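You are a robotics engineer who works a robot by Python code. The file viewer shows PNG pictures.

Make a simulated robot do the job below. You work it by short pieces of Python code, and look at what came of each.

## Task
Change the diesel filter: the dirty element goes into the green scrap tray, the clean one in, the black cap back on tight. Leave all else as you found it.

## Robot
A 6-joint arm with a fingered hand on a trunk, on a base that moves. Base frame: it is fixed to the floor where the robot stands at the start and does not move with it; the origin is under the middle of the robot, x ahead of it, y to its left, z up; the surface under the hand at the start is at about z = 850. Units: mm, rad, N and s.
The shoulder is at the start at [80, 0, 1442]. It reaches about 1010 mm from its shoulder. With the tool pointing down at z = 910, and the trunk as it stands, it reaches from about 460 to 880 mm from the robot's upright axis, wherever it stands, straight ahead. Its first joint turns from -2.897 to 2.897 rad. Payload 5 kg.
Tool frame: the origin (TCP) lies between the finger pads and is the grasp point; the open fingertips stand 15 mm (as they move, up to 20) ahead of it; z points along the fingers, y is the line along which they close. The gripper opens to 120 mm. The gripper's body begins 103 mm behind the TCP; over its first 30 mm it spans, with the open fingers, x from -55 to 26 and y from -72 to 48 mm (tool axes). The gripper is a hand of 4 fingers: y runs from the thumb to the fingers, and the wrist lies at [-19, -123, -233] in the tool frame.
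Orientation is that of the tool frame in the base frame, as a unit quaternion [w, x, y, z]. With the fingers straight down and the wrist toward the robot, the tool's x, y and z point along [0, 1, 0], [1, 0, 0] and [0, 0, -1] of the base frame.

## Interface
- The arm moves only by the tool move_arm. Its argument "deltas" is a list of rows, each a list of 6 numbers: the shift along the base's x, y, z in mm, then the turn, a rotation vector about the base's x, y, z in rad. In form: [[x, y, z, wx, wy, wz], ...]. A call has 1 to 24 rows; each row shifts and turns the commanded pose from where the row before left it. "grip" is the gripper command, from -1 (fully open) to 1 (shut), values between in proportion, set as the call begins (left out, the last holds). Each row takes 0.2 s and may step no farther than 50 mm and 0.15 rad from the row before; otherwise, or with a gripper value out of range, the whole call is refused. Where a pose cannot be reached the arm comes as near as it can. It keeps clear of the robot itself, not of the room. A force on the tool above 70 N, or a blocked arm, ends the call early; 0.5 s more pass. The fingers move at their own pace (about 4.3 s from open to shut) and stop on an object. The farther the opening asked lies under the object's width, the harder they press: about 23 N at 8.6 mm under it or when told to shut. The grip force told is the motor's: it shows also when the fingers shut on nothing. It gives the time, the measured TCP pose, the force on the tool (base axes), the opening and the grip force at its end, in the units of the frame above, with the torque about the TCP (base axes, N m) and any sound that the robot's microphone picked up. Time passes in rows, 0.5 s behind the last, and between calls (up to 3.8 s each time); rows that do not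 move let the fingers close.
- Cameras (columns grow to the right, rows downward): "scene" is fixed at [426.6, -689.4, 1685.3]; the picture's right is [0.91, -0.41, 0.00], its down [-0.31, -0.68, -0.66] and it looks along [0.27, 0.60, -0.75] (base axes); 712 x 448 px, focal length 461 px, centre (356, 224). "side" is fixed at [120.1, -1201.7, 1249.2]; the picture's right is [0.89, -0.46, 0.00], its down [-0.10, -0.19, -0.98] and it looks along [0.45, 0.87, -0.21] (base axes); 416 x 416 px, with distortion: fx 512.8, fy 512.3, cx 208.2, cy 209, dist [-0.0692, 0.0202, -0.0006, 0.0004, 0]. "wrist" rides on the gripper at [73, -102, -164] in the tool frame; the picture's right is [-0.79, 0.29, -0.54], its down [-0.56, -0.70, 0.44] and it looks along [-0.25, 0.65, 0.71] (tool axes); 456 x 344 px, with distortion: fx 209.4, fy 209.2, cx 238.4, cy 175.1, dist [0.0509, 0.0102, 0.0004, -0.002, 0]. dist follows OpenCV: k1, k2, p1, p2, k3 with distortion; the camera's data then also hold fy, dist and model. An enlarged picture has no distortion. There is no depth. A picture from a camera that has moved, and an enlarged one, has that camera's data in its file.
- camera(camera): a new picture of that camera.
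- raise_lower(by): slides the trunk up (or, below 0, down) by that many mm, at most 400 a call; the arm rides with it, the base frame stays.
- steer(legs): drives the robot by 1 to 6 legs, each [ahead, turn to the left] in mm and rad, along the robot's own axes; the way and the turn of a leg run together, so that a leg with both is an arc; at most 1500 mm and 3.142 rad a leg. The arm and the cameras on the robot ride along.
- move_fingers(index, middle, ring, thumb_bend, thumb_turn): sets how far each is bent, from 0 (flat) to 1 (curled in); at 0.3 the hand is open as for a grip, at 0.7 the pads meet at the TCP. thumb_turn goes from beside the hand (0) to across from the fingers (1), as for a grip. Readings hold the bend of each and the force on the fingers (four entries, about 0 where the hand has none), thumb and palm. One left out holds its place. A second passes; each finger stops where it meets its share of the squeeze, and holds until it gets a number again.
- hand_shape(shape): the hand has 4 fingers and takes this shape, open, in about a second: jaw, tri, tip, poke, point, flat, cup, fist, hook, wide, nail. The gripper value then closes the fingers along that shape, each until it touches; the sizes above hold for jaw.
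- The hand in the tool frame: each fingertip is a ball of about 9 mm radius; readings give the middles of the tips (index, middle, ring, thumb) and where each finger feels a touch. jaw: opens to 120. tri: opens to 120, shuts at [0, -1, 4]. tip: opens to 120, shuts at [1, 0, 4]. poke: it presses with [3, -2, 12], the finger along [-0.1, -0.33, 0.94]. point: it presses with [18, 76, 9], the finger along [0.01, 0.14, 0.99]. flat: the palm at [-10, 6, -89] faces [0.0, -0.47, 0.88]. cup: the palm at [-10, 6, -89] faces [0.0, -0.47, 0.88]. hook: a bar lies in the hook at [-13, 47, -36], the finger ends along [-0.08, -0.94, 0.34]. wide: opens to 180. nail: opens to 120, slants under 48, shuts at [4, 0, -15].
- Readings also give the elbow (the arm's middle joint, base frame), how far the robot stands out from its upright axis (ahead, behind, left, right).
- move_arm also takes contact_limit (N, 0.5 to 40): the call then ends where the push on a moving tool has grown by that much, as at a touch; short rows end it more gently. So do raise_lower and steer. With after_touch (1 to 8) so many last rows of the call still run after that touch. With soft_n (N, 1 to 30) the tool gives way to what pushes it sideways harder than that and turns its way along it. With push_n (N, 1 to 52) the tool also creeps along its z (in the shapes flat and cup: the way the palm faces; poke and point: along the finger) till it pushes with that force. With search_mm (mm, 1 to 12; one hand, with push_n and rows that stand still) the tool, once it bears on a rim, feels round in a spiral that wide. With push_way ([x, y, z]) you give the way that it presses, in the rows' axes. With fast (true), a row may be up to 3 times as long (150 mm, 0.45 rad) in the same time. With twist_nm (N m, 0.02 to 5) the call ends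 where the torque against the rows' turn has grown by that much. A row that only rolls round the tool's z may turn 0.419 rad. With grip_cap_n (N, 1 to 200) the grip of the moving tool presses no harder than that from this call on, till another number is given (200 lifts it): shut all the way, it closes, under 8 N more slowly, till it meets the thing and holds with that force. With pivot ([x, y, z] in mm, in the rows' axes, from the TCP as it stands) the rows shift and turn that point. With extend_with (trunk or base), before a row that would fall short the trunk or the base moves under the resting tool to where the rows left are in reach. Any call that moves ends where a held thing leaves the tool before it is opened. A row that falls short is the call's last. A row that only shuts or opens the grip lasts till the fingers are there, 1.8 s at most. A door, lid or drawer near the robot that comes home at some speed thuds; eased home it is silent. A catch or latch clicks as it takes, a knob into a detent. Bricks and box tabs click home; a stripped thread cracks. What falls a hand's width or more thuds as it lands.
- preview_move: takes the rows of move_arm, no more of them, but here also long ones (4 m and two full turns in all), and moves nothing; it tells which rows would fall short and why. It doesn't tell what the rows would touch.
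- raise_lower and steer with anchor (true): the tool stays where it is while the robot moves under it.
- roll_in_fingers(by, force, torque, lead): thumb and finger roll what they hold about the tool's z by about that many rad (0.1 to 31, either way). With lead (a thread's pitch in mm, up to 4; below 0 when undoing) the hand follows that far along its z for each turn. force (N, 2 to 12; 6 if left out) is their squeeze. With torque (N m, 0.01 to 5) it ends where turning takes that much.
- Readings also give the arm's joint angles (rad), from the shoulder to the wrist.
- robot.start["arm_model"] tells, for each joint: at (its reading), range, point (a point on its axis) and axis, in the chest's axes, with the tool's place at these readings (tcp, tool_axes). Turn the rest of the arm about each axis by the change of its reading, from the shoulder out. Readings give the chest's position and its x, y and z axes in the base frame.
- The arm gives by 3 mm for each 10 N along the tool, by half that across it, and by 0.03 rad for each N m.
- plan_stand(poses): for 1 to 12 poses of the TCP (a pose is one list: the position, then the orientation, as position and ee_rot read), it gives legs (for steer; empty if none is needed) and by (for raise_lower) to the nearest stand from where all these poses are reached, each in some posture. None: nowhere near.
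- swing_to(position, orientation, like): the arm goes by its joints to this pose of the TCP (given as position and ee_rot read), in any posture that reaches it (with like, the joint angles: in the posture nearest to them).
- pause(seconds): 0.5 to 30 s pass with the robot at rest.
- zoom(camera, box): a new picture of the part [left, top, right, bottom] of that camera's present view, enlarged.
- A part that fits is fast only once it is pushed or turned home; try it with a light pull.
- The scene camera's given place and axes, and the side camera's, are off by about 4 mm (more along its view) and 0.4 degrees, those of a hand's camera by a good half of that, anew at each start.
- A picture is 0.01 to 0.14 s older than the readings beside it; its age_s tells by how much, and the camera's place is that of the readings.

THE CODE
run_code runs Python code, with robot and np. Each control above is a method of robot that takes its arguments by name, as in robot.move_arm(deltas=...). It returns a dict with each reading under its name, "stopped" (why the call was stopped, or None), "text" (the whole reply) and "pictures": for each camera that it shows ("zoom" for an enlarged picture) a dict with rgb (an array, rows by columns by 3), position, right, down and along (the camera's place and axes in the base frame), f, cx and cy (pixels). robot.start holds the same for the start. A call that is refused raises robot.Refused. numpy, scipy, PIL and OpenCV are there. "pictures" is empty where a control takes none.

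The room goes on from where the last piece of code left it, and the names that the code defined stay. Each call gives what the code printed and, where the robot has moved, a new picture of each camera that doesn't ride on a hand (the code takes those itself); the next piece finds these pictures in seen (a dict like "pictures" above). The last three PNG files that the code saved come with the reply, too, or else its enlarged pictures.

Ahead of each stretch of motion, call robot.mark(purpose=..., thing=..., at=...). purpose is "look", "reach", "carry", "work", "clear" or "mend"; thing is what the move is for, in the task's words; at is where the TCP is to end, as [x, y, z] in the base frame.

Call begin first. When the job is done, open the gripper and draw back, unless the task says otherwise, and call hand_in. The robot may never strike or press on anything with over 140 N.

Request:
begin()

```text
The code runs in /workdir/runs/start0.
clock: 0.0
position: [577.6, 422.0, 1107.4]
ee_rot: [0.0, 0.708, 0.707, 0.001]
contact_force: [0.2, -0.5, -0.3]
moment: [-0.01, -0.04, 0.01]
gripper_width: 119.7
finger_force: 0.0
shape: jaw
bend: [0.3, 0.3, 0.3, 0.3, 0.97]
finger forces: [0.0, 0.1, 0.0, 0.1, 0.0, 0.1]
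fingertips: [[8.4, 68.1, 4.0], [-14.9, 69.3, 5.4], [-36.0, 69.2, 0.7], [-0.2, -68.4, 1.9]]
joint angles: [-0.82, 0.637, 0.0, 1.679, -0.469, -1.813, 0.586]
elbow: [266.7, 199.1, 1140.3]
trunk travel left (down, up): [-722.0, 118.0]
robot x, y, heading: [-2.2, -2.1, 0.002]
stands out: [670.0, 296.0, 512.0, 338.0]
chest position: [0.1, 0.3, 1442.6]
chest axes: [[1.0, 0.0, -0.0001], [0.0, 1.0, -0.0001], [0.0001, 0.0001, 1.0]]
at 0 s; pictures: scene, side
```

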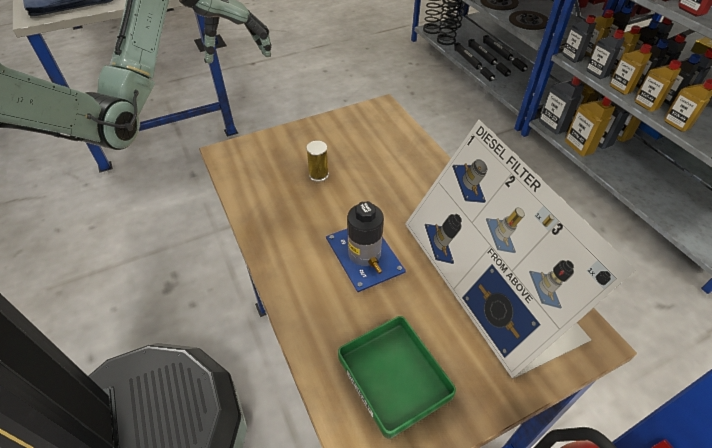

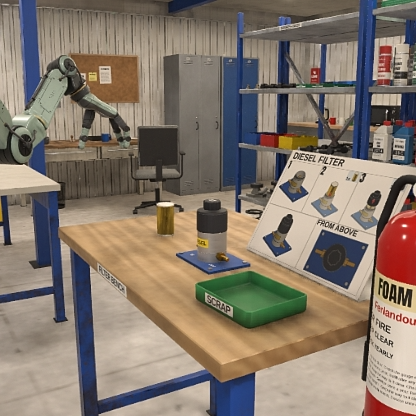

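```python
from PIL import Image
import json
def save(p,name):
    Image.fromarray(np.asarray(p['rgb']).astype(np.uint8)).save(name)
def zoom(cam,box,name=None):
    r=robot.zoom(camera=cam,box=box)
    p=r['pictures']['zoom']
    if name: save(p,name)
    return p
z1=zoom('scene',[400,110,630,390],'a.png')
z2=zoom('scene',[315,185,425,295],'b.png')
z3=zoom('side',[170,185,260,275],'c.png')
print({k:(v if k!='rgb' else v.shape) for k,v in z2.items()})
print({k:v for k,v in robot.start.items() if k not in('pictures',)})
```

```text
{'position': array([ 426.6, -689.4, 1685.3]), 'right': array([ 0.912 , -0.4102,  0.    ]), 'down': array([-0.3077, -0.6842, -0.6612]), 'along': array([ 0.2712,  0.603 , -0.7502]), 'f': 1876.5, 'cx': 299.0, 'cy': 158.8, 'age_s': 0.115, 'rgb': (448, 712, 3)}
{'stopped': None, 'text': 'clock: 0.0\nposition: [577.6, 422.0, 1107.4]\nee_rot: [0.0, 0.708, 0.707, 0.001]\ncontact_force: [0.2, -0.5, -0.3]\nmoment: [-0.01, -0.04, 0.01]\ngripper_width: 119.7\nfinger_force: 0.0\nshape: jaw\nbend: [0.3, 0.3, 0.3, 0.3, 0.97]\nfinger forces: [0.0, 0.1, 0.0, 0.1, 0.0, 0.1]\nfingertips: [[8.4, 68.1, 4.0], [-14.9, 69.3, 5.4], [-36.0, 69.2, 0.7], [-0.2, -68.4, 1.9]]\njoint angles: [-0.82, 0.637, 0.0, 1.679, -0.469, -1.813, 0.586]\nelbow: [266.7, 199.1, 1140.3]\ntrunk travel left (down, up): [-722.0, 118.0]\nrobot x, y, heading: [-2.2, -2.1, 0.002]\nstands out: [670.0, 296.0, 512.0, 338.0]\nchest position: [0.1, 0.3, 1442.6]\nchest axes: [[1.0, 0.0, -0.0001], [0.0, 1.0, -0.0001], [0.0001, 0.0001, 1.0]]', 'clock': 0.0, 'position': [577.6, 422.0, 1107.4], 'ee_rot': [0.0, 0.708, 0.707, 0.001], 'contact_force': [0.2, -0.5, -0.3], 'moment': [-0.01, -0.04, 0.01], 'gripper_width': 119.7, 'finger_force': 0.0, 'shape': 'jaw', 'bend': [0.3, 0.3, 0.3, 0.3, 0.97], 'finger forces':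 [0.0, 0.1, 0.0, 0.1, 0.0, 0.1], 'fingertips': [[8.4, 68.1, 4.0], [-14.9, 69.3, 5.4], [-36.0, 69.2, 0.7], [-0.2, -68.4, 1.9]], 'joint angles': [-0.82, 0.637, 0.0, 1.679, -0.469, -1.813, 0.586], 'elbow': [266.7, 199.1, 1140.3], 'trunk travel left (down, up)': [-722.0, 118.0], 'robot x, y, heading': [-2.2, -2.1, 0.002], 'stands out': [670.0, 296.0, 512.0, 338.0], 'chest position': [0.1, 0.3, 1442.6], 'chest axes': [[1.0, 0.0, -0.0001], [0.0, 1.0, -0.0001], [0.0001, 0.0001, 1.0]], 'arm_model': {'at': [-0.81978, 0.63757, 0.0, 1.67918, -0.47037, -1.81357, 0.58591], 'range': [[-2.86234, 2.86234], [-1.15192, 2.16421], [0.0, 0.0], [0.03491, 2.56563], [-2.86234, 2.86234], [-2.00713, 2.00713], [-3.00197, 3.00197]], 'point': [[79.9, -0.2, 105.1], [79.9, -0.2, 0.1], [129.5, 52.9, -98.1], [266.5, 199.7, -304.0], [338.9, 277.3, -258.6], [454.7, 401.4, -101.7], [496.9, 401.4, -157.6]], 'axis': [[0.0001, 0.0001, -1.0], [0.731, -0.6824, 0.0], [0.0, 0.0, 0.0], [0.731, -0.6824, 0.0], [0.5011, 0.5367, 0.6789], [0.4417, -0.8332, 0.3327], [0.6019, 0.0002, -0.7986]], 'slides': [False, False, False, False, False, False, False], 'tcp': [577.7, 420.8, -334.6], 'tool_axes': [[-0.0001, 1.0, 0.0001], [1.0, 0.0001, 0.0001], [0.0001, 0.0001, -1.0]]}}
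at 0 s; pictures: a.png, b.png, c.png
```

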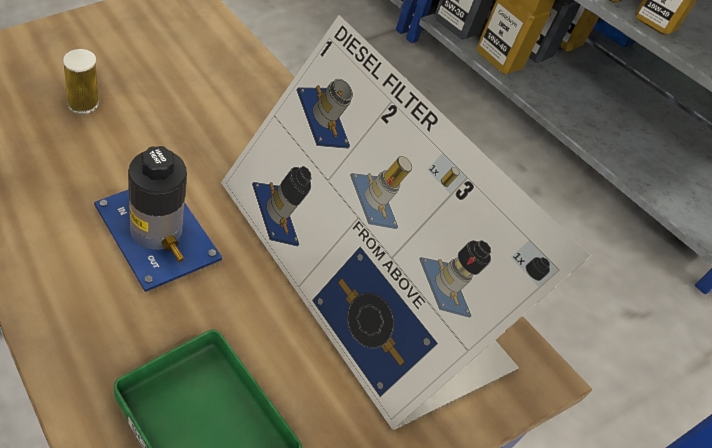

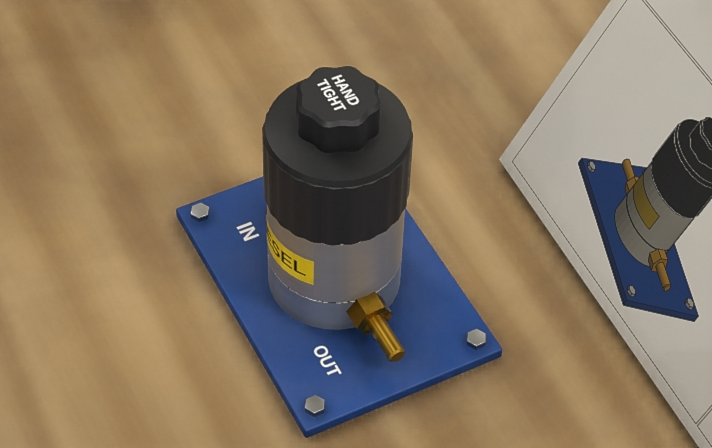

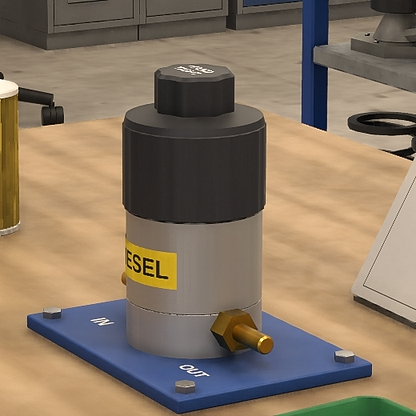

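```python
za=zoom('side',[240,140,410,310],'a.png')
zb=zoom('scene',[440,140,570,260],'b.png')
zc=zoom('scene',[500,215,625,325],'c.png')
Image.open('a.png').resize((1040,1040),Image.LANCZOS).save('a.png')
```

```text
at 0 s; pictures: b.png, c.png, a.png
```

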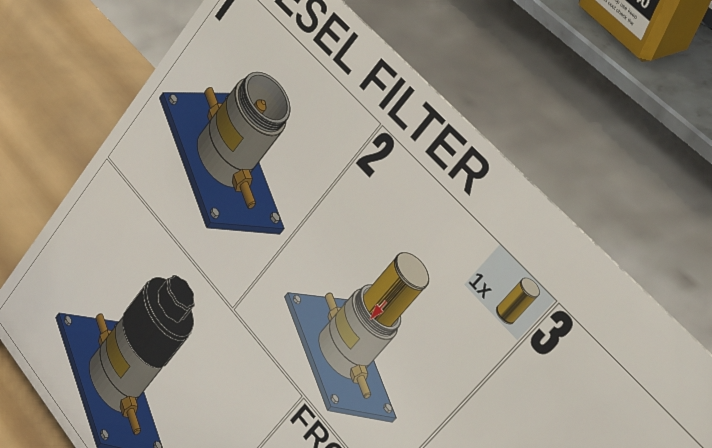

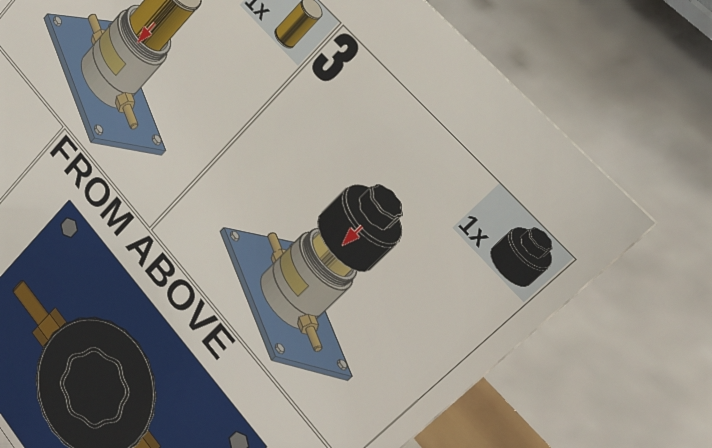

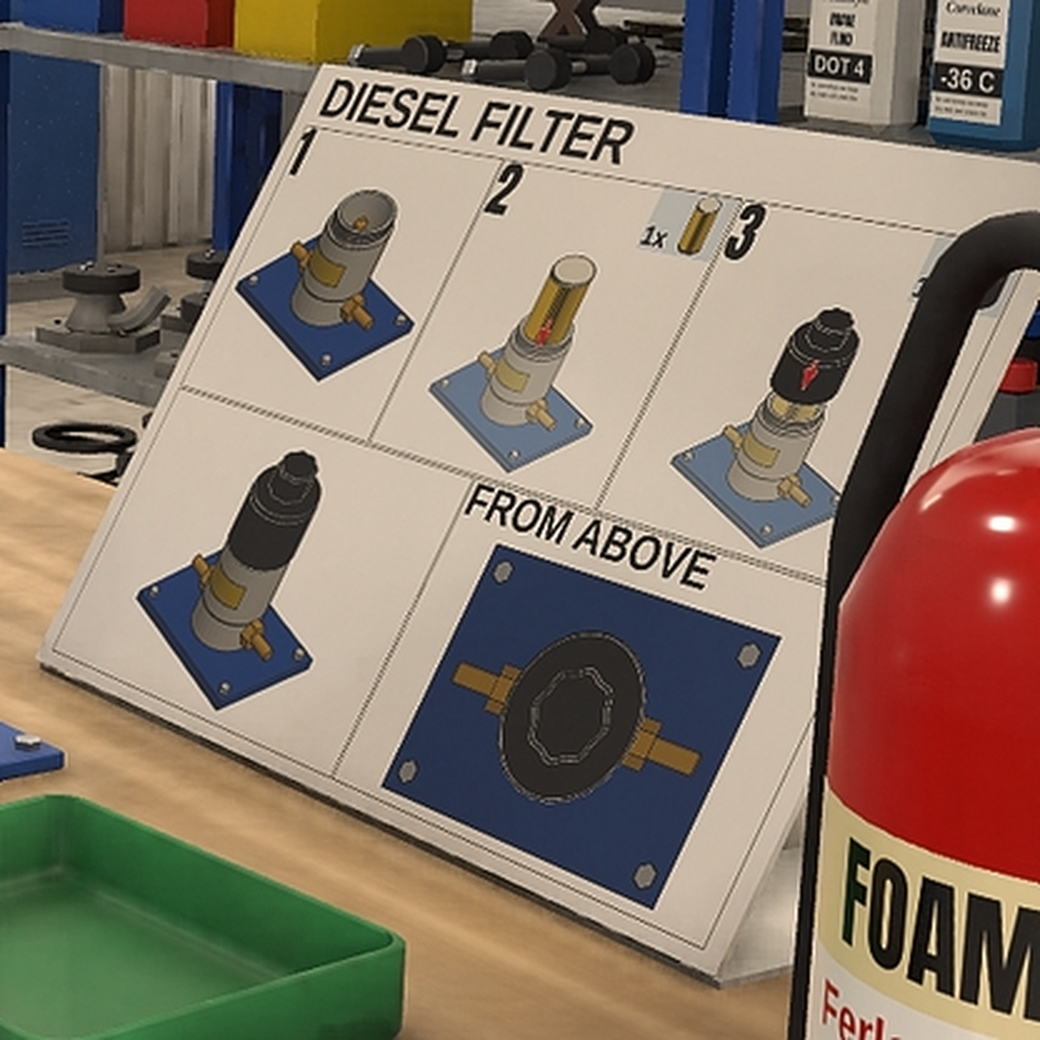

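```python
ze1=zoom('scene',[280,125,355,200],'a.png')
ze2=zoom('side',[130,183,200,253],'b.png')
w0=robot.camera(camera='wrist')['pictures']['wrist']; save(w0,'c.png')
print({k:(v if k!='rgb' else v.shape) for k,v in w0.items()})
```

```text
{'position': array([ 476.6,  495. , 1270.8]), 'right': array([ 0.2884, -0.7887,  0.5429]), 'down': array([-0.6995, -0.5607, -0.443 ]), 'along': array([ 0.6538, -0.252 , -0.7135]), 'f': 209.4, 'cx': 238.4, 'cy': 175.1, 'fy': 209.2, 'dist': array([ 0.0509,  0.0102,  0.0004, -0.002 ,  0.    ]), 'model': 'radial', 'age_s': 0.107, 'rgb': (344, 456, 3)}
at 0 s; pictures: a.png, b.png, c.png
```

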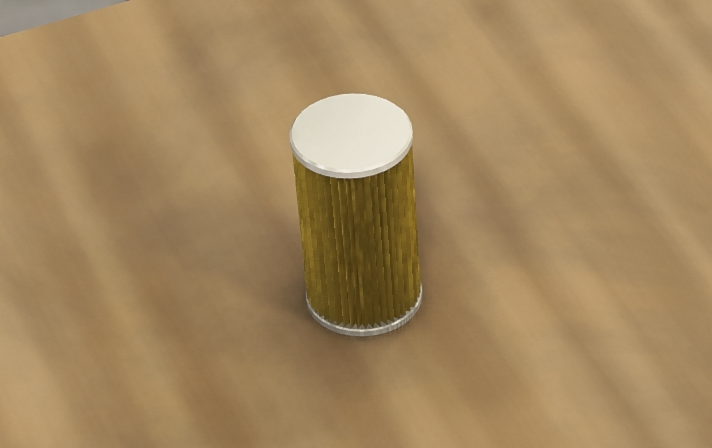

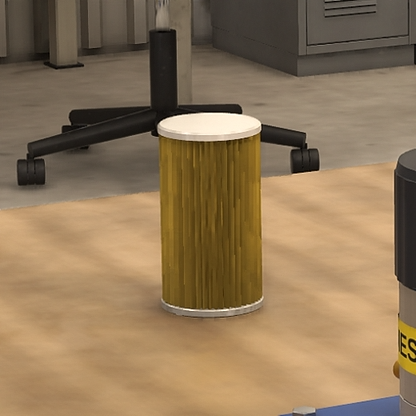

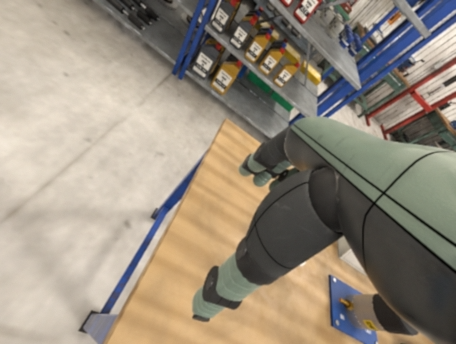

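```python
import cv2
from scipy.spatial.transform import Rotation as R
def ray(p,uv):
    if 'dist' in p and p.get('dist') is not None:
        K=np.array([[p['f'],0,p['cx']],[0,p.get('fy',p['f']),p['cy']],[0,0,1]])
        x,y=cv2.undistortPoints(np.array([[uv]],float),K,np.array(p['dist'])).ravel()
    else:
        x=(uv[0]-p['cx'])/p['f']; y=(uv[1]-p['cy'])/p['f']
    d=np.array(p['right'])*x+np.array(p['down'])*y+np.array(p['along'])
    return np.array(p['position'],float),d/np.linalg.norm(d)
def tri(*obs):
    A=np.zeros((3,3));b=np.zeros(3);rs=[ray(p,uv) for p,uv in obs]
    for o,d in rs:
        M=np.eye(3)-np.outer(d,d);A+=M;b+=M@o
    X=np.linalg.solve(A,b)
    return X.round(1),[round(float(np.linalg.norm(np.cross(X-o,d))),1) for o,d in rs]
def onz(p,uv,z):
    o,d=ray(p,uv);return (o+d*(z-o[2])/d[2]).round(1)
def proj(p,X):
    X=np.atleast_2d(X)-np.array(p['position'])
    M=np.array([p['right'],p['down'],p['along']]).T
    c=X@np.linalg.inv(M).T
    if 'dist' in p and p.get('dist') is not None:
        K=np.array([[p['f'],0,p['cx']],[0,p.get('fy',p['f']),p['cy']],[0,0,1]])
        return cv2.projectPoints(c,np.zeros(3),np.zeros(3),K,np.array(p['dist']))[0].reshape(-1,2)
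    return np.c_[c[:,0]/c[:,2]*p['f']+p['cx'],c[:,1]/c[:,2]*p['f']+p['cy']]
print('knob',tri((z2,(338,95)),(z3,(194,72))))
for a,b in [((200,209),(52,310)),((476,336),(345,353)),((314,403),(185,383))]:
    print('bolt',tri((z2,a),(z3,b)))
for a,b in [((176,209),(27,316)),((502,349),(372,364)),((307,431),(180,402))]:
    print('corner',tri((z2,a),(z3,b)))
print('elem top',tri((ze1,(351,132)),(ze2,(209,124))))
print('elem bot',tri((ze1,(364,297)),(ze2,(212,304))))
S=robot.start['pictures']
for a,b in [((200,149),(58,228)),((390,95),(250,205))]:
    print('table',tri((S['scene'],a),(S['side'],b)),onz(S['scene'],a,850))
zt1=zoom('scene',[325,305,470,445],'a.png')
zt2=zoom('side',[185,235,315,365],'b.png')
zw=zoom('wrist',[300,240,440,344],'c.png')
```

```text
knob (array([ 706.3, -106.7, 1000.9]), [3.5, 3.5])
bolt (array([655.8, -31.5, 854.6]), [3.8, 3.8])
bolt (array([ 758.9, -178.2,  856.3]), [2.9, 2.9])
bolt (array([ 660.7, -181.5,  855.9]), [2.7, 2.7])
corner (array([644.3, -22.3, 850.1]), [3.8, 3.8])
corner (array([ 769.5, -188.8,  851.7]), [3.0, 3.0])
corner (array([ 651.7, -192.9,  850.6]), [2.6, 2.6])
elem top (array([708.2, 193.1, 937.2]), [5.3, 5.3])
elem bot (array([707.9, 192.7, 843. ]), [5.3, 5.3])
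table (array([436.6, 443.1, 836.1]), [7.3, 7.3]) [442.9 419.7 850. ]
table (array([1069.6,  379.3,  871.7]), [43.6, 43.6]) [1054.3  440.3  850. ]
at 0 s; pictures: a.png, b.png, c.png
```

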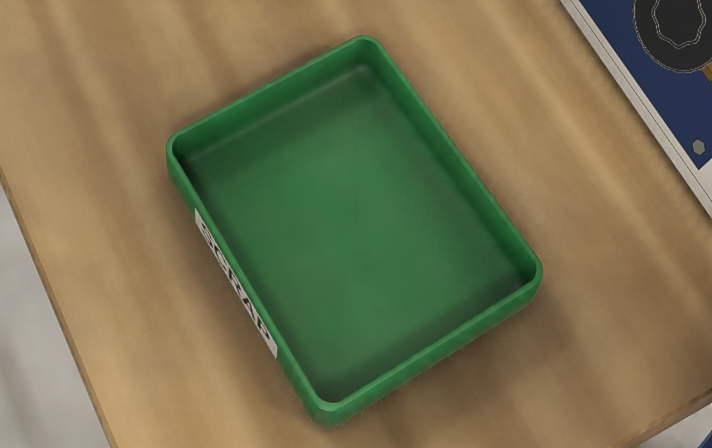

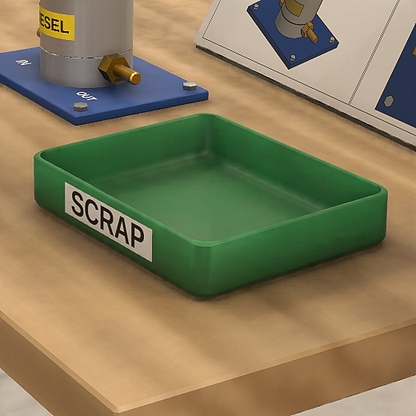

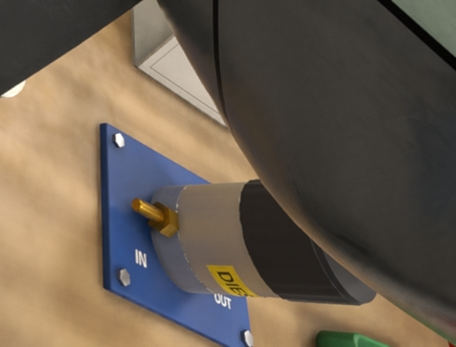

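```python
def Rq(q): return R.from_quat([q[1],q[2],q[3],q[0]])
def tips(r): return np.array(r['position'])+Rq(r['ee_rot']).apply(np.array(r['fingertips']))
st=robot.start
T0=tips(st);print(T0)
def overlay(p,pts,name,rad=None,scale=1):
    im=np.ascontiguousarray(np.asarray(p['rgb']).astype(np.uint8))
    im=cv2.resize(im,None,fx=scale,fy=scale,interpolation=cv2.INTER_CUBIC)
    for X in np.atleast_2d(pts):
        uv=(proj(p,X)[0]+.5)*scale-.5
        rr=1 if rad is None else rad*p['f']/np.dot(X-p['position'],p['along'])*scale
        cv2.circle(im,(int(round(uv[0]*16)),int(round(uv[1]*16))),int(rr*16),(255,0,0),1,cv2.LINE_AA,4)
    Image.fromarray(im).save(name)
zh1=zoom('scene',[190,5,290,75]);overlay(zh1,T0,'a.png',9,2)
zh2=zoom('side',[70,100,140,170]);overlay(zh2,T0,'b.png',9,2)
zh3=zoom('wrist',[150,130,380,340]);overlay(zh3,T0,'c.png',9,2)
```

```text
[[ 645.71738603  430.30931063 1103.5080754 ]
 [ 646.88645429  407.00963726 1102.07681703]
 [ 646.75000449  385.90318245 1106.74682204]
 [ 509.20254157  421.89943063 1105.40311093]]
at 0 s; pictures: a.png, b.png, c.png
```

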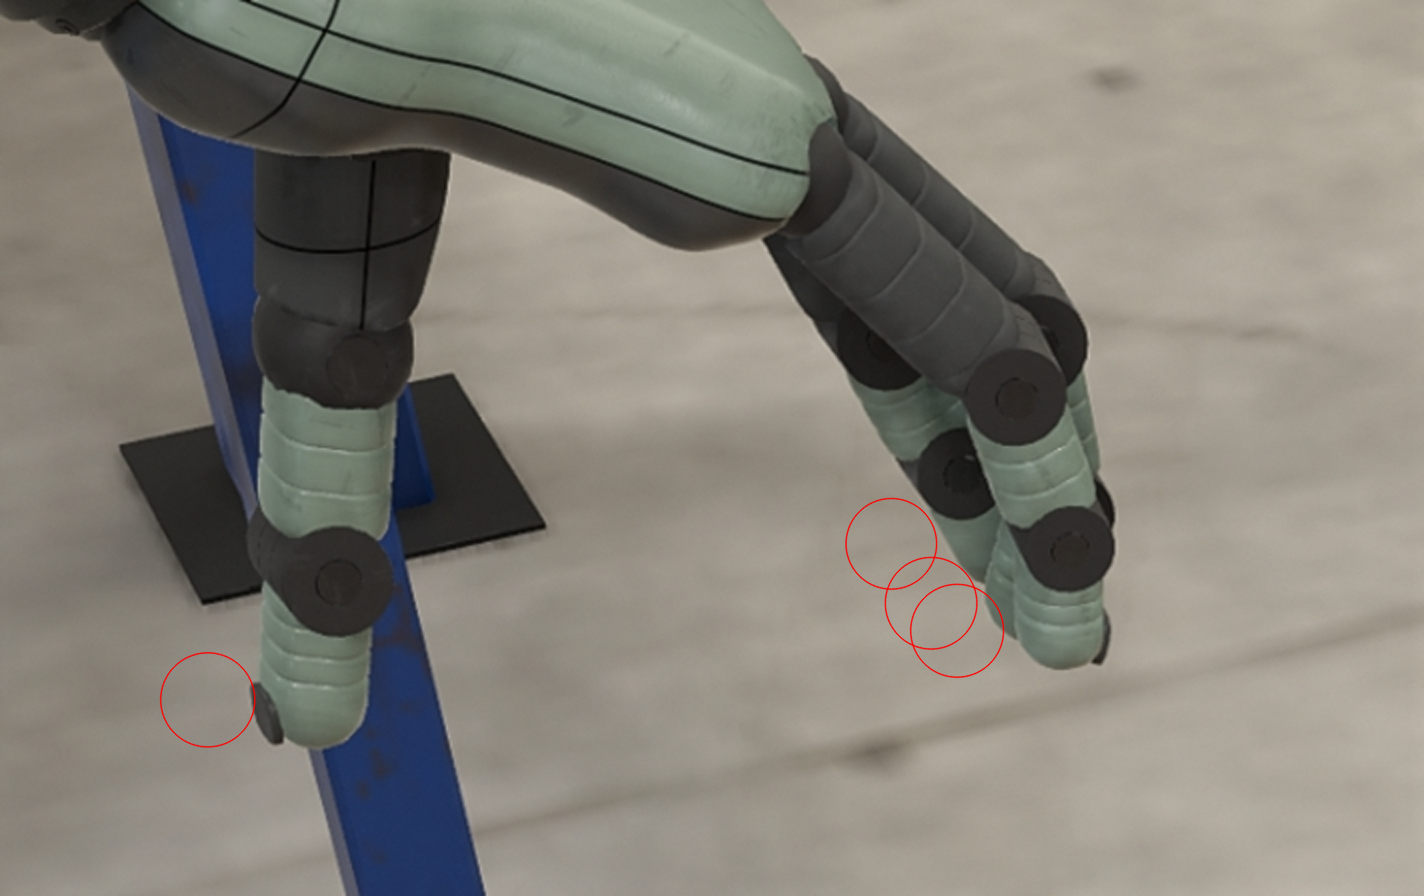

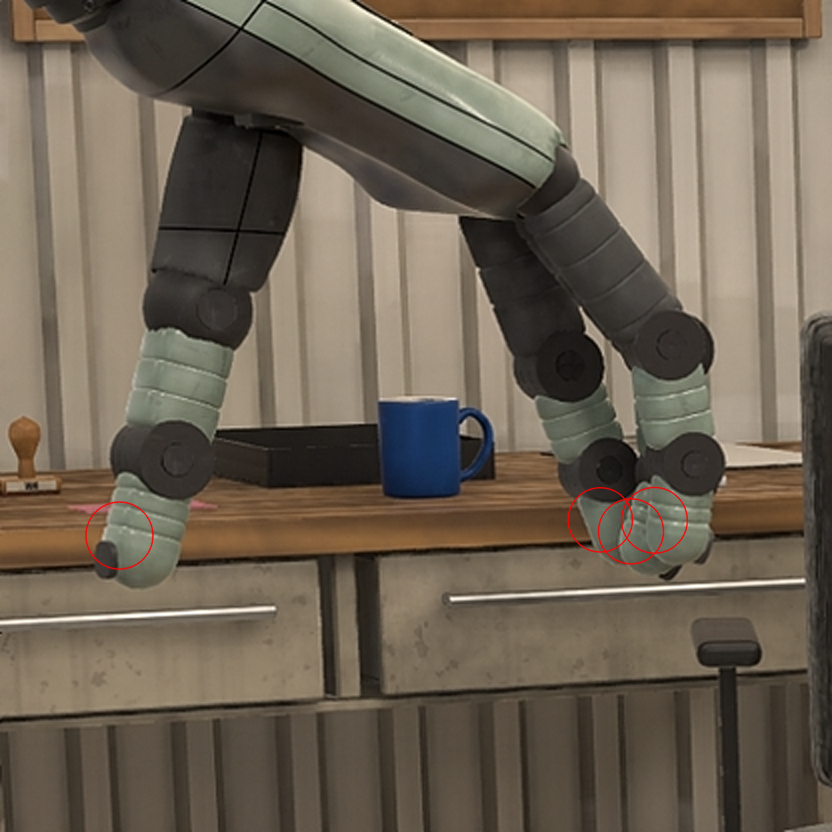

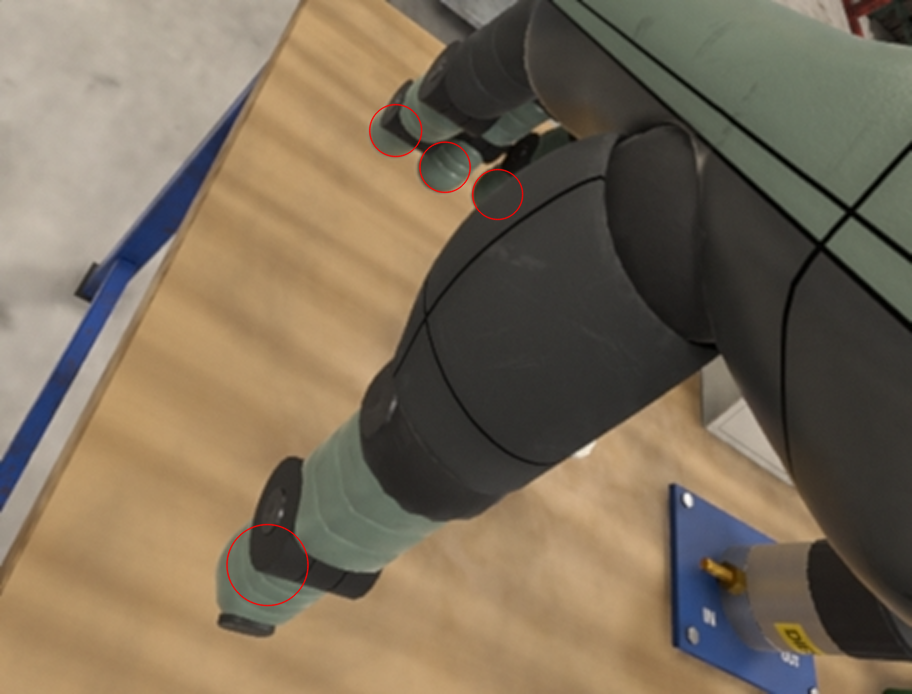

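```python
from scipy.optimize import least_squares
CAL={c:np.zeros(6) for c in('scene','side','wrist')}
def cor(p,cam,cal=None):
    e=(CAL if cal is None else cal)[cam]
    M=np.array([p['right'],p['down'],p['along']]).T
    U,_,Vt=np.linalg.svd(M);M=U@Vt
    q=dict(p);q['position']=np.array(p['position'])+M@e[3:]
    M2=M@R.from_rotvec(e[:3]).as_matrix()
    q['right'],q['down'],q['along']=M2.T
    return q
h=lambda u,v:((u+.5)/2-.5,(v+.5)/2-.5)
OBS=[] # (cam,pic,uv,name or xyz,sigma mm)
OBS+=[('scene',zh1,h(316,700),T0[3],1.2),('scene',zh1,h(1060,624),T0[2],1.2),('side',zh2,h(146,554),T0[3],1.2),('side',zh2,h(679,533),T0[2],1.2),
      ('wrist',zh3,h(258,578),T0[3],1.5),('wrist',zh3,h(395,130),T0[0],1.2),('wrist',zh3,h(444,167),T0[1],1.2)]
for n,a,b in [('knob',(338,95),(194,72)),('b1',(200,209),(52,310)),('b2',(476,336),(345,353)),('b3',(314,403),(185,383)),('c1',(176,209),(27,316)),('c2',(502,349),(372,364)),('c3',(307,431),(180,402))]:
    OBS+=[('scene',z2,a,n,.6),('side',z3,b,n,.6)]
OBS+=[('scene',ze1,(351,132),'et',.6),('side',ze2,(209,124),'et',.6),('scene',ze1,(364,297),'eb',1),('side',ze2,(212,304),'eb',1)]
OBS+=[('wrist',zw,(125,276),'b1',1),('wrist',zw,(249,338),'b3',1.5),('wrist',zw,(109,286),'c1',1.5)]
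def bundle(extra=None):
    names=sorted({o[3] for o in OBS if isinstance(o[3],str)})
    X0=[tri(*[(cor(o[1],o[0]),o[2]) for o in OBS if isinstance(o[3],str) and o[3]==n])[0] for n in names]
    cams=list(CAL)
    def unpack(x): return {c:x[6*i:6*i+6] for i,c in enumerate(cams)},{n:x[18+3*i:21+3*i] for i,n in enumerate(names)}
    def f(x):
        cal,P=unpack(x);res=[]
        for cam,p,uv,n,s in OBS:
            q=cor(p,cam,cal);X=P[n] if isinstance(n,str) else n
            res+=list((proj(q,X)[0]-uv)*np.dot(X-q['position'],q['along'])/q['f']/s)
        for c in cams:
            k=.55 if c=='wrist' else 1
            res+=list(cal[c][:3]/(.007*k))+list(cal[c][3:]/(np.array([4,4,7])*k))
        if extra: res+=list(extra(P,cal))
        return np.array(res)
    s=least_squares(f,np.r_[np.concatenate([CAL[c] for c in cams]),np.ravel(X0)],x_scale='jac')
    cal,P=unpack(s.x);CAL.update(cal)
    cov=np.linalg.inv(s.jac.T@s.jac);sd=np.sqrt(np.diag(cov))
    print('cost',s.cost,len(s.fun))
    for c in cams: print(c,np.degrees(cal[c][:3]).round(2),cal[c][3:].round(1))
    for i,n in enumerate(names): print(n,P[n].round(1),sd[18+3*i:21+3*i].round(1))
    print([(o[0],o[3] if isinstance(o[3],str) else 'tip',s.fun[2*i:2*i+2].round(1).tolist()) for i,o in enumerate(OBS) if abs(s.fun[2*i:2*i+2]).max()>1.3])
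    return P
def ex(P,cal):
    return [(P['b1'][2]-P['b2'][2])/.3,(P['b1'][2]-P['b3'][2])/.3,(P['c1'][2]-P['c2'][2])/.3,(P['c1'][2]-P['c3'][2])/.3,*((P['et']-P['eb'])[:2]/.3),*(((P['b1']+P['b2'])/2-P['knob'])[:2]/.5)]
P=bundle(ex)
```

```text
cost 6.384141937120767 82
scene [-0.06 -0.65 -0.54] [-1.8 -0.7 -4.6]
side [ 0.12 -0.18  0.07] [-1.8 -0.4  1. ]
wrist [-0.08 -0.01  0.04] [ 0.6 -0.4  3.2]
b1 [643.8 -34.4 861. ] [1.3 2.  1.5]
b2 [ 748.8 -177.6  861. ] [1.8 2.3 1.5]
b3 [ 650.7 -182.2  861. ] [1.6 2.2 1.5]
c1 [632.9 -24.2 855.9] [1.3 2.  1.5]
c2 [ 759.7 -187.5  855.9] [1.9 2.3 1.5]
c3 [ 641.7 -193.7  855.9] [1.6 2.3 1.5]
eb [693.9 188.7 850. ] [1.3 2.3 1.8]
et [693.9 188.7 943.8] [1.2 2.2 1.4]
knob [ 696.3 -106.1 1004.8] [1.4 2.1 1.3]
[]
at 0 s; pictures: none, as the robot has not moved
```

```python
def circ(p,cam,cs,name,scale=2,pts=None,crop=None):
    q=cor(p,cam)
    im=np.ascontiguousarray(np.asarray(p['rgb']).astype(np.uint8))
    im=cv2.resize(im,None,fx=scale,fy=scale,interpolation=cv2.INTER_CUBIC)
    im=(255*(im/255.)**.7).astype(np.uint8)
    t=np.linspace(0,2*np.pi,61)
    for (x,y,z,r) in cs:
        uv=(proj(q,np.c_[x+r*np.cos(t),y+r*np.sin(t),z+0*t])+.5)*scale-.5
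        for u in uv: cv2.circle(im,(int(round(u[0]*16)),int(round(u[1]*16))),16,(255,0,0),-1,cv2.LINE_AA,4)
    if pts is not None:
        for X in pts:
            u=(proj(q,X)[0]+.5)*scale-.5; rr=9*q['f']/np.dot(X-q['position'],q['along'])*scale
            cv2.circle(im,(int(round(u[0]*16)),int(round(u[1]*16))),int(rr*16),(0,255,255),1,cv2.LINE_AA,4)
    if crop: im=im[crop[1]:crop[3],crop[0]:crop[2]]
    Image.fromarray(im).save(name)
kx,ky,kz=P['knob']
cs=[(kx,ky,kz,20),(kx,ky,kz-22,22),(kx,ky,kz-26,38),(kx,ky,kz-72,38),(kx,ky,857,36)]
circ(z2,'scene',cs,'a.png');circ(z3,'side',cs,'b.png')
ex_,ey_,ez_=P['et']
circ(ze2,'side',[(ex_,ey_,ez_,25),(ex_,ey_,849,25)],'c.png')
for a,b in [((172,137),(36,153)),((365,36),(208,114)),((541,272),(386,190)),((325,409),(203,244))]:
    print('tray',tri((cor(zt1,'scene'),a),(cor(zt2,'side'),b)))
for a,b in [((338,16),(322/2.5,65/2.5)),((222,183),(38/2.5,660/2.5)),((393,429),(718/2.5,982/2.5))]:
    print('board',tri((cor(z1,'scene'),a),(cor(za,'side'),b)))
```

```text
tray (array([ 552. , -311.8,  882.4]), [1.0, 1.0])
tray (array([ 688.5, -298. ,  882.8]), [0.9, 0.9])
tray (array([ 709.5, -468.3,  883.2]), [0.1, 0.1])
tray (array([ 568.6, -485.9,  883.6]), [0.2, 0.2])
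board (array([ 970.8,  -62.4, 1113. ]), [0.1, 0.1])
board (array([823.4, -64.4, 853.7]), [0.2, 0.2])
board (array([ 830.9, -482.6,  851.2]), [0.2, 0.2])
at 0 s; pictures: a.png, b.png, c.png
```

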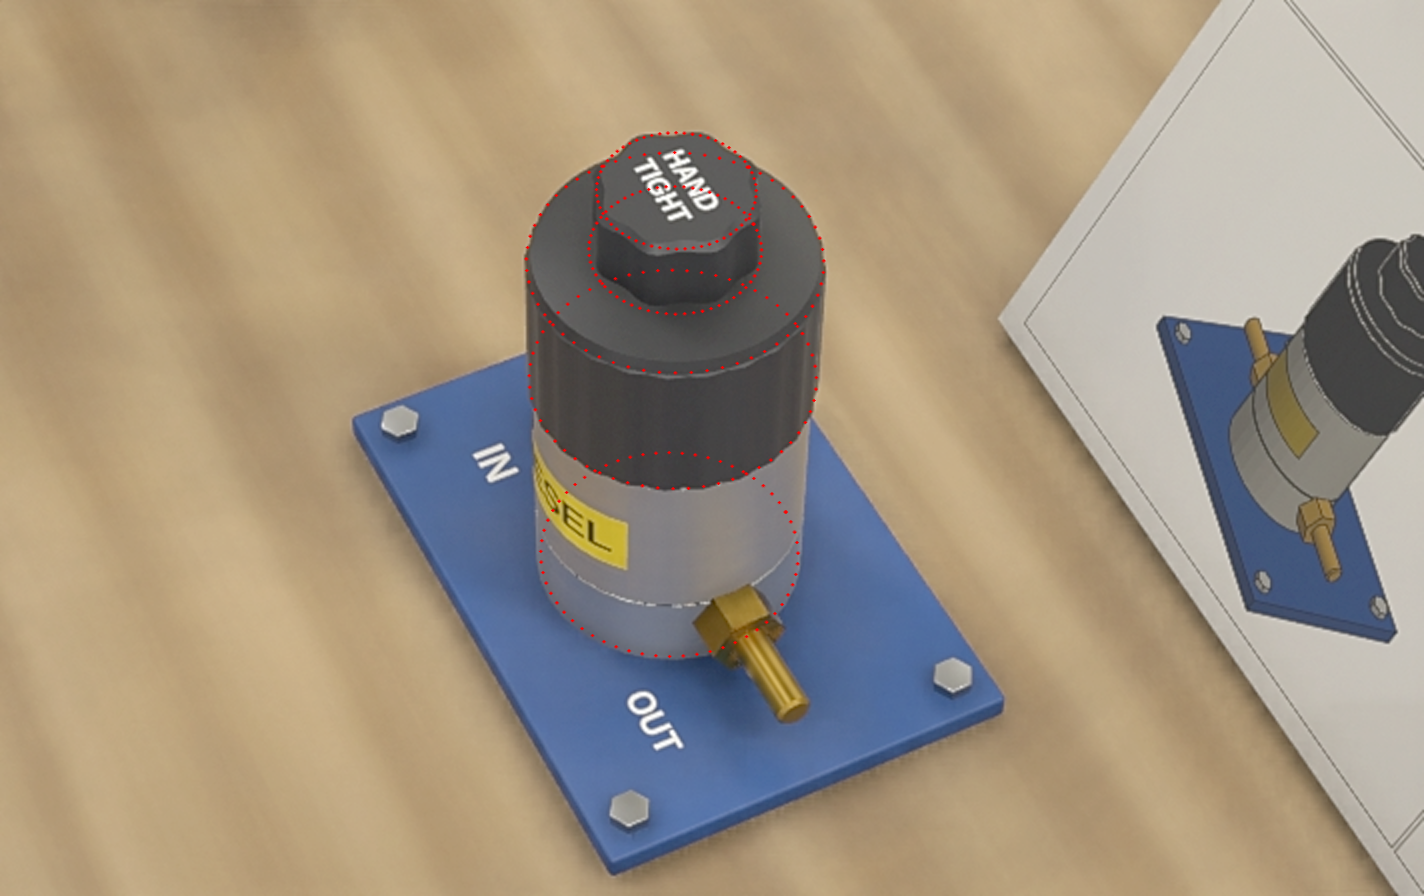

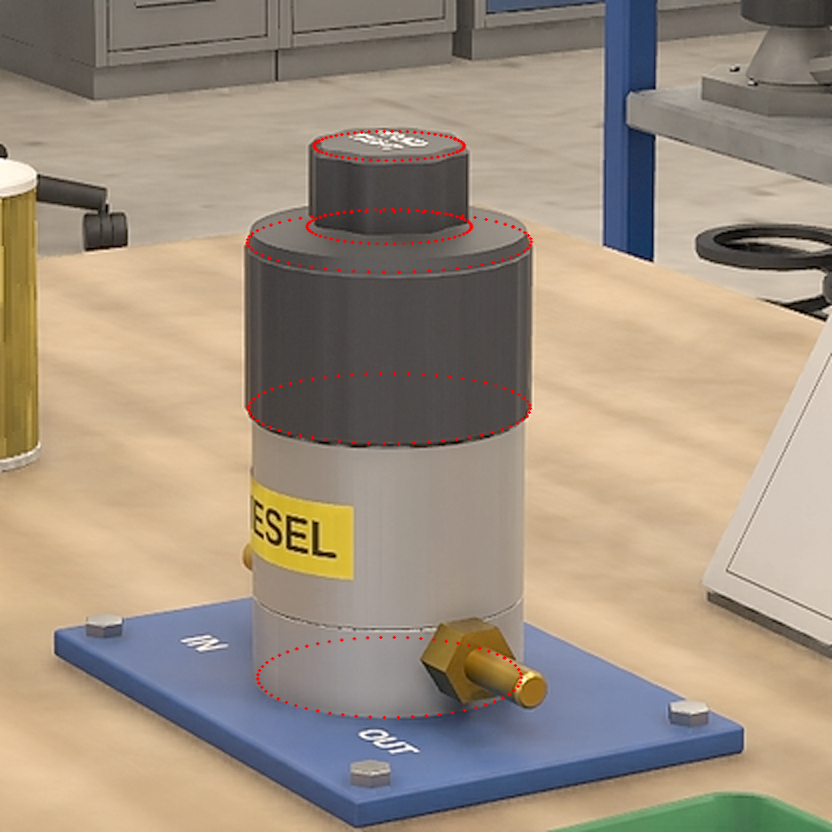

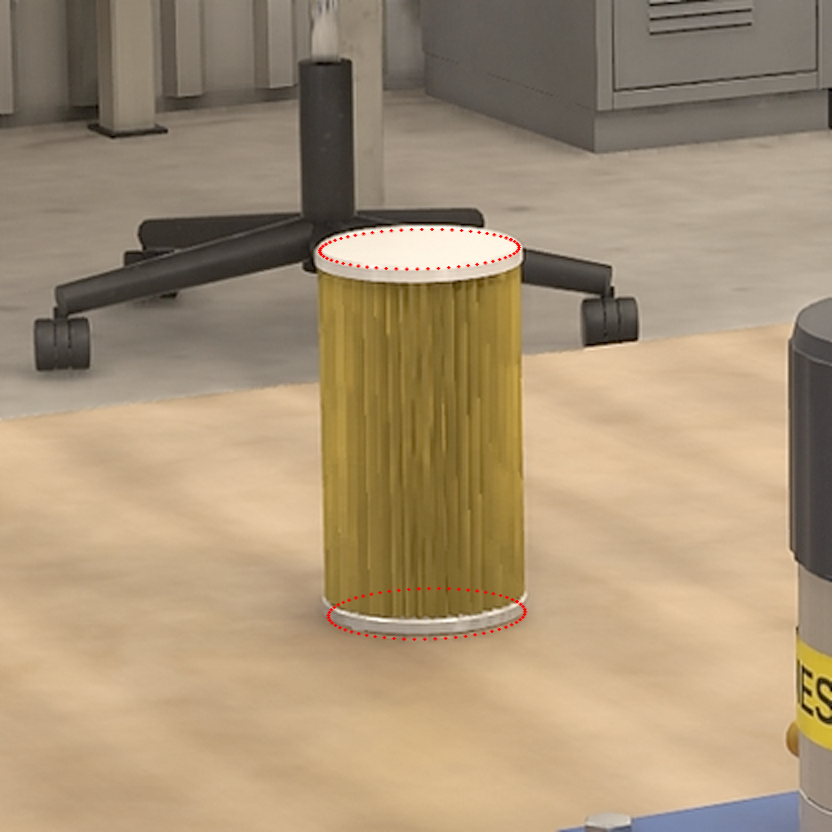

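```python
AM=st['arm_model'];q0=np.array(AM['at']);rng=np.array(AM['range'])
def fk(q,chest=np.array([0.1,.3,1442.6])):
    Rm=np.eye(3);t=np.zeros(3);pts=[]
    for i in range(7):
        a=np.array(AM['axis'][i]);p=np.array(AM['point'][i])
        pts.append(Rm@p+t+chest)
        Ri=R.from_rotvec(a*(q[i]-q0[i])).as_matrix()
        t=Rm@(p-Ri@p)+t;Rm=Rm@Ri
    return Rm@np.array(AM['tcp'])+t+chest,Rm@np.array(AM['tool_axes']).T,pts
D=R.from_matrix(np.array([[0,1,0],[1,0,0],[0,0,-1.]]).T)
def ori(yaw): return R.from_rotvec([0,0,yaw])*D
idx=[0,1,3,4,5,6]
def ik(p,Ro,qs,chest=np.array([0.1,.3,1442.6])):
    def f(x):
        q=np.zeros(7);q[idx]=x;a,b,_=fk(q,chest)
        return np.r_[(a-p)/300,(R.from_matrix(b)*Ro.inv()).as_rotvec()]
    s=least_squares(f,qs[idx]);q=np.zeros(7);q[idx]=s.x
    return q,s.cost
tgt=np.array([kx,ky,960])
q=q0.copy()
for s in np.linspace(0,1,12): q,c=ik(np.array(st['position'])*(1-s)+tgt*s,ori(0),q)
qc=q.copy()
for sg in(1,-1):
    q=qc.copy()
    for y in np.arange(0,3.3,.1):
        q,c=ik(tgt,ori(sg*y),q)
        if round(y*10)%3==0: print(round(sg*y,1),q.round(2),round(c,5),((q<rng[:,0])|(q>rng[:,1])).nonzero()[0],fk(q)[2][3].round(),fk(q)[2][5].round())
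```

```text
0.0 [ 0.25  0.38  0.    1.65  0.15 -1.4  -0.23] 0.0 [] [ 261.  -46. 1079.] [ 573. -125. 1193.]
0.3 [ 0.31  0.43  0.    1.57  0.35 -1.45 -0.55] 0.0 [] [ 274.  -62. 1088.] [ 585. -161. 1193.]
0.6 [ 0.35  0.5   0.    1.45  0.51 -1.54 -0.86] 0.0 [] [ 295.  -78. 1104.] [ 606. -191. 1193.]
0.9 [ 0.37  0.59  0.    1.29  0.61 -1.64 -1.15] 0.0 [] [ 322.  -93. 1127.] [ 635. -214. 1193.]
1.2 [ 0.37  0.7   0.    1.09  0.66 -1.74 -1.44] 0.0 [] [ 353. -105. 1156.] [ 670. -228. 1193.]
1.5 [ 0.35  0.83  0.    0.85  0.64 -1.82 -1.73] 0.0 [] [ 386. -112. 1195.] [ 707. -230. 1193.]
1.8 [ 0.32  0.99  0.    0.51  0.56 -1.84 -2.06] 0.0 [] [ 424. -115. 1253.] [ 743. -221. 1193.]
2.1 [ 0.28  1.14  0.    0.21  0.44 -1.8  -2.38] 0.00069 [] [ 451. -108. 1310.] [ 762. -199. 1198.]
2.4 [ 0.24  1.15  0.    0.21  0.31 -1.88 -2.62] 0.003 [] [ 457.  -92. 1313.] [ 772. -168. 1204.]
2.7 [ 0.19  1.16  0.    0.21  0.16 -1.93 -2.88] 0.00471 [] [ 461.  -73. 1315.] [ 780. -134. 1207.]
3.0 [ 0.14  1.16  0.    0.21 -0.   -1.95 -3.14] 0.00445 [6] [ 464.  -54. 1314.] [ 786.  -99. 1207.]
-0.0 [ 0.25  0.38  0.    1.65  0.15 -1.4  -0.23] 0.0 [] [ 261.  -46. 1079.] [ 573. -125. 1193.]
-0.3 [ 0.18  0.36  0.    1.67 -0.07 -1.39  0.11] 0.0 [] [ 257.  -32. 1075.] [ 573.  -88. 1193.]
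-0.6 [ 0.1   0.37  0.    1.65 -0.29 -1.45  0.44] 0.0 [] [ 264.  -19. 1078.] [ 584.  -53. 1193.]
-0.9 [ 0.04  0.42  0.    1.58 -0.47 -1.55  0.76] 0.0 [] [ 280.   -8. 1086.] [ 605.  -22. 1193.]
-1.2 [-0.    0.49  0.    1.47 -0.6  -1.67  1.05] 0.0 [] [3.040e+02 1.000e+00 1.101e+03] [6.340e+02 1.000e+00 1.193e+03]
-1.5 [-0.03  0.57  0.    1.32 -0.67 -1.8   1.34] 0.0 [] [ 334.    7. 1122.] [ 668.   15. 1193.]
-1.8 [-0.03  0.68  0.    1.13 -0.67 -1.91  1.63] 0.0 [] [ 366.    8. 1151.] [ 705.   18. 1193.]
-2.1 [-0.01  0.8   0.    0.9  -0.6  -1.99  1.94] 0.0 [] [ 400.    5. 1188.] [ 742.   10. 1193.]
-2.4 [ 0.01  0.96  0.    0.59 -0.47 -2.    2.29] 0.0 [] [ 435.   -4. 1240.] [ 774.   -9. 1193.]
-2.7 [ 0.05  1.14  0.    0.21 -0.31 -1.9   2.63] 0.00038 [] [ 466.  -19. 1309.] [ 789.  -35. 1197.]
-3.0 [ 0.09  1.15  0.    0.21 -0.15 -1.94  2.89] 0.00257 [] [ 466.  -36. 1312.] [ 789.  -67. 1203.]
at 0 s; pictures: none, as the robot has not moved
```

```python
def yawrange(tgt,chest):
    q=qc.copy();q,c=ik(tgt,ori(0),q,chest);qq=q.copy();out=[];ez=1e9
    for sg in(-1,1):
        q=qq.copy();last=None
        for y in np.arange(0,3.5,.1):
            q,c=ik(tgt,ori(sg*y),q,chest)
            if c>1e-7 or ((q<rng[:,0]+.02)|(q>rng[:,1]-.02))[idx].any() or q[3]<.45: break
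            last=round(sg*y,1);ez=min(ez,fk(q,chest)[2][3][2])
        out.append(last)
    return out,round(ez)
for dx in(0,50,100,150):
    print(dx,[(dz,yawrange(tgt,np.array([dx,0,1442.6+dz]))) for dz in(-50,0,50,100)])
for a in [(200,149),(320,447),(635,353),(390,95)]: print(onz(cor(S['scene'],'scene'),a,850))
for a in [(243,400),(215,362),(160,345)]: print(onz(cor(S['scene'],'scene'),a,300))
d=tgt-np.array(st['position'])
print(robot.preview_move(deltas=[[d[0],d[1],-50,0,0,-1.8],[0,0,d[2]+50,0,0,0],[0,0,0,0,0,1.8],[0,0,0,0,0,1.7]])['text'])
```

```text
0 [(-50, ([np.float64(-1.7), np.float64(1.8)], 1035)), (0, ([np.float64(-2.0), np.float64(1.8)], 1075)), (50, ([np.float64(-2.2), np.float64(1.6)], 1119)), (100, ([np.float64(-2.0), np.float64(1.4)], 1166))]
50 [(-50, ([np.float64(-1.5), np.float64(1.3)], 1016)), (0, ([np.float64(-1.7), np.float64(1.6)], 1058)), (50, ([np.float64(-2.0), np.float64(2.2)], 1102)), (100, ([np.float64(-2.5), np.float64(1.8)], 1150))]
100 [(-50, ([np.float64(-1.4), np.float64(1.1)], 1002)), (0, ([np.float64(-1.6), np.float64(1.3)], 1045)), (50, ([np.float64(-1.8), np.float64(1.6)], 1091)), (100, ([np.float64(-2.1), np.float64(2.1)], 1139))]
150 [(-50, ([np.float64(-1.3), np.float64(0.9)], 991)), (0, ([np.float64(-1.5), np.float64(1.1)], 1037)), (50, ([np.float64(-1.7), np.float64(1.3)], 1085)), (100, ([np.float64(-1.9), np.float64(1.6)], 1134))]
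[422.2 423.5 850. ]
[ 458.5 -452.1  850. ]
[1080.  -535.3  850. ]
[1035.   451.1  850. ]
[314.7 -79.5 300. ]
[262.9  74.2 300. ]
[110.4 204.2 300. ]
would fall short: row 1, 2 (row 1: joint 5 at its end (1 is at the shoulder); short by 294.0 mm and 0.995 rad; another posture of the arm reaches the last pose; with extend_with the robot looks for a place from which the rows are in reach)
fingertips at the last pose, as now bent (base frame): [[680.0, -41.0, 956.0], [701.0, -37.0, 955.0], [723.0, -34.0, 960.0], [705.0, -176.0, 958.0]]
at 0 s; pictures: scene, side
```

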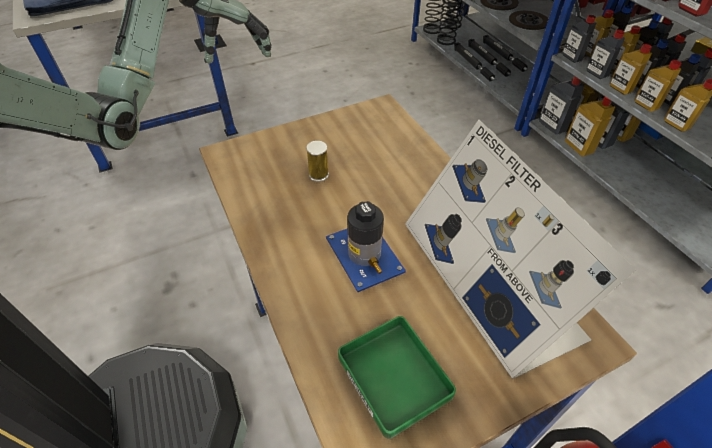

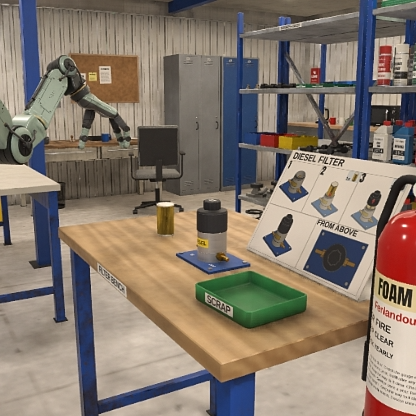

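```python
for nm,p in [('cap',[kx,ky,965]),('cap',[kx,ky,1000]),('cap',[kx,ky,1030]),('cap',[kx,ky,1060]),('tray',[630,-390,935]),('tray',[630,-390,1000]),('el',[694,189,930]),('el',[694,100,1050]),('park',[600,50,880])]:
    print(nm,p,[(dz,[None if v is None else float(v) for v in yawrange(np.array(p),np.array([0,0,1442.6+dz]))[0]]) for dz in(0,30,60,100)])
```

```text
cap [np.float64(696.3224758771902), np.float64(-106.10154661235157), 965] [(0, [-2.0, 1.8]), (30, [-2.3, 1.7]), (60, [-2.2, 1.6]), (100, [-2.0, 1.4])]
cap [np.float64(696.3224758771902), np.float64(-106.10154661235157), 1000] [(0, [-1.7, 1.9]), (30, [-1.9, 1.8]), (60, [-2.4, 1.7]), (100, [-2.2, 1.5])]
cap [np.float64(696.3224758771902), np.float64(-106.10154661235157), 1030] [(0, [-1.6, 1.5]), (30, [-1.7, 1.9]), (60, [-1.9, 1.8]), (100, [-2.3, 1.7])]
cap [np.float64(696.3224758771902), np.float64(-106.10154661235157), 1060] [(0, [-1.5, 1.3]), (30, [-1.6, 1.5]), (60, [-1.7, 1.9]), (100, [-2.0, 1.8])]
tray [630, -390, 935] [(0, [-2.4, 0.8]), (30, [-2.3, 0.7]), (60, [-2.1, 0.6]), (100, [-2.0, 0.4])]
tray [630, -390, 1000] [(0, [-2.5, 1.0]), (30, [-2.5, 0.9]), (60, [-2.4, 0.8]), (100, [-2.2, 0.7])]
el [694, 189, 930] [(0, [-1.7, 2.0]), (30, [-1.6, 1.9]), (60, [-1.5, 1.7]), (100, [-1.3, 1.6])]
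el [694, 100, 1050] [(0, [-1.2, 1.7]), (30, [-1.3, 1.9]), (60, [-1.4, 2.3]), (100, [-1.8, 2.1])]
park [600, 50, 880] [(0, [-1.6, 2.1]), (30, [-1.9, 2.8]), (60, [-2.7, 2.6]), (100, [-2.3, 2.2])]
at 0 s; pictures: none, as the robot has not moved
```

```python
last=st
def yaw_of(r):
    return (Rq(r['ee_rot'])*D.inv()).as_rotvec()
def show(r,full=False):
    global last;last=r
    if full: print(r['text']);return
    print('t',r['clock'],'pos',r['position'],'rot',yaw_of(r).round(3),'F',r['contact_force'],'M',r['moment'],'w',r['gripper_width'],'ff',r['finger_force'],r.get('finger forces'),'stop',r['stopped'])
    known=('clock','position','ee_rot','contact_force','moment','gripper_width','finger_force','shape','bend','finger forces','joint angles','elbow','trunk travel','robot x','stands out','chest')
    for l in r['text'].split('\n'):
        if not l.startswith(known): print('   ',l)
def path(way,vmax=42,wmax=.13,blend=25):
    # way: list of [x,y,z,yaw]; rounded corners, eased ends
    W=np.array(way,float);sc=np.array([1,1,1,vmax/wmax])
    seg=[max(np.linalg.norm(d[:3]),abs(d[3])*sc[3]) for d in np.diff(W,axis=0)]
    pts=[W[0]]
    for i in range(1,len(W)-1):
        b=min(blend,seg[i-1]/2,seg[i]/2)
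        A=W[i]+(W[i-1]-W[i])*b/seg[i-1];B=W[i]+(W[i+1]-W[i])*b/seg[i]
        pts+=[(1-t)**2*A+2*t*(1-t)*W[i]+t*t*B for t in np.linspace(0,1,12)]
    pts=np.array(pts+[W[-1]]);dd=np.diff(pts,axis=0)
    s=np.r_[0,np.cumsum(np.maximum(np.linalg.norm(dd[:,:3],axis=1),abs(dd[:,3])*sc[3])+1e-9)]
    n=2
    while True:
        k=np.arange(n);w=np.minimum(1,np.minimum(k+.7,n-k-.3)/2.5)
        if s[-1]/w.sum()<=vmax: break
        n+=1
    u=np.r_[0,np.cumsum(w)]/w.sum()*s[-1]
    Q=np.array([np.interp(u,s,pts[:,j]) for j in range(4)]).T
    return [[float(d[0]),float(d[1]),float(d[2]),0,0,float(d[3])] for d in np.diff(Q,axis=0)]
def here(): return [*last['position'],yaw_of(last)[2]]
def tcp_for(c,yaw,off=(-1.5,0)):
    return np.array(c,float)-ori(yaw).apply([off[0],off[1],0])
p1=tcp_for([kx,ky,1036],-1.5)
rows=path([here(),[685,-60,1055,-1.35],[*p1,-1.5]],blend=60)
print(len(rows),robot.preview_move(deltas=rows)['text'])
```

```text
16 every row is in reach
fingertips at the last pose, as now bent (base frame): [[711.0, -174.0, 1032.0], [689.0, -177.0, 1031.0], [667.0, -179.0, 1036.0], [693.0, -38.0, 1034.0]]
at 0 s; pictures: scene, side
```

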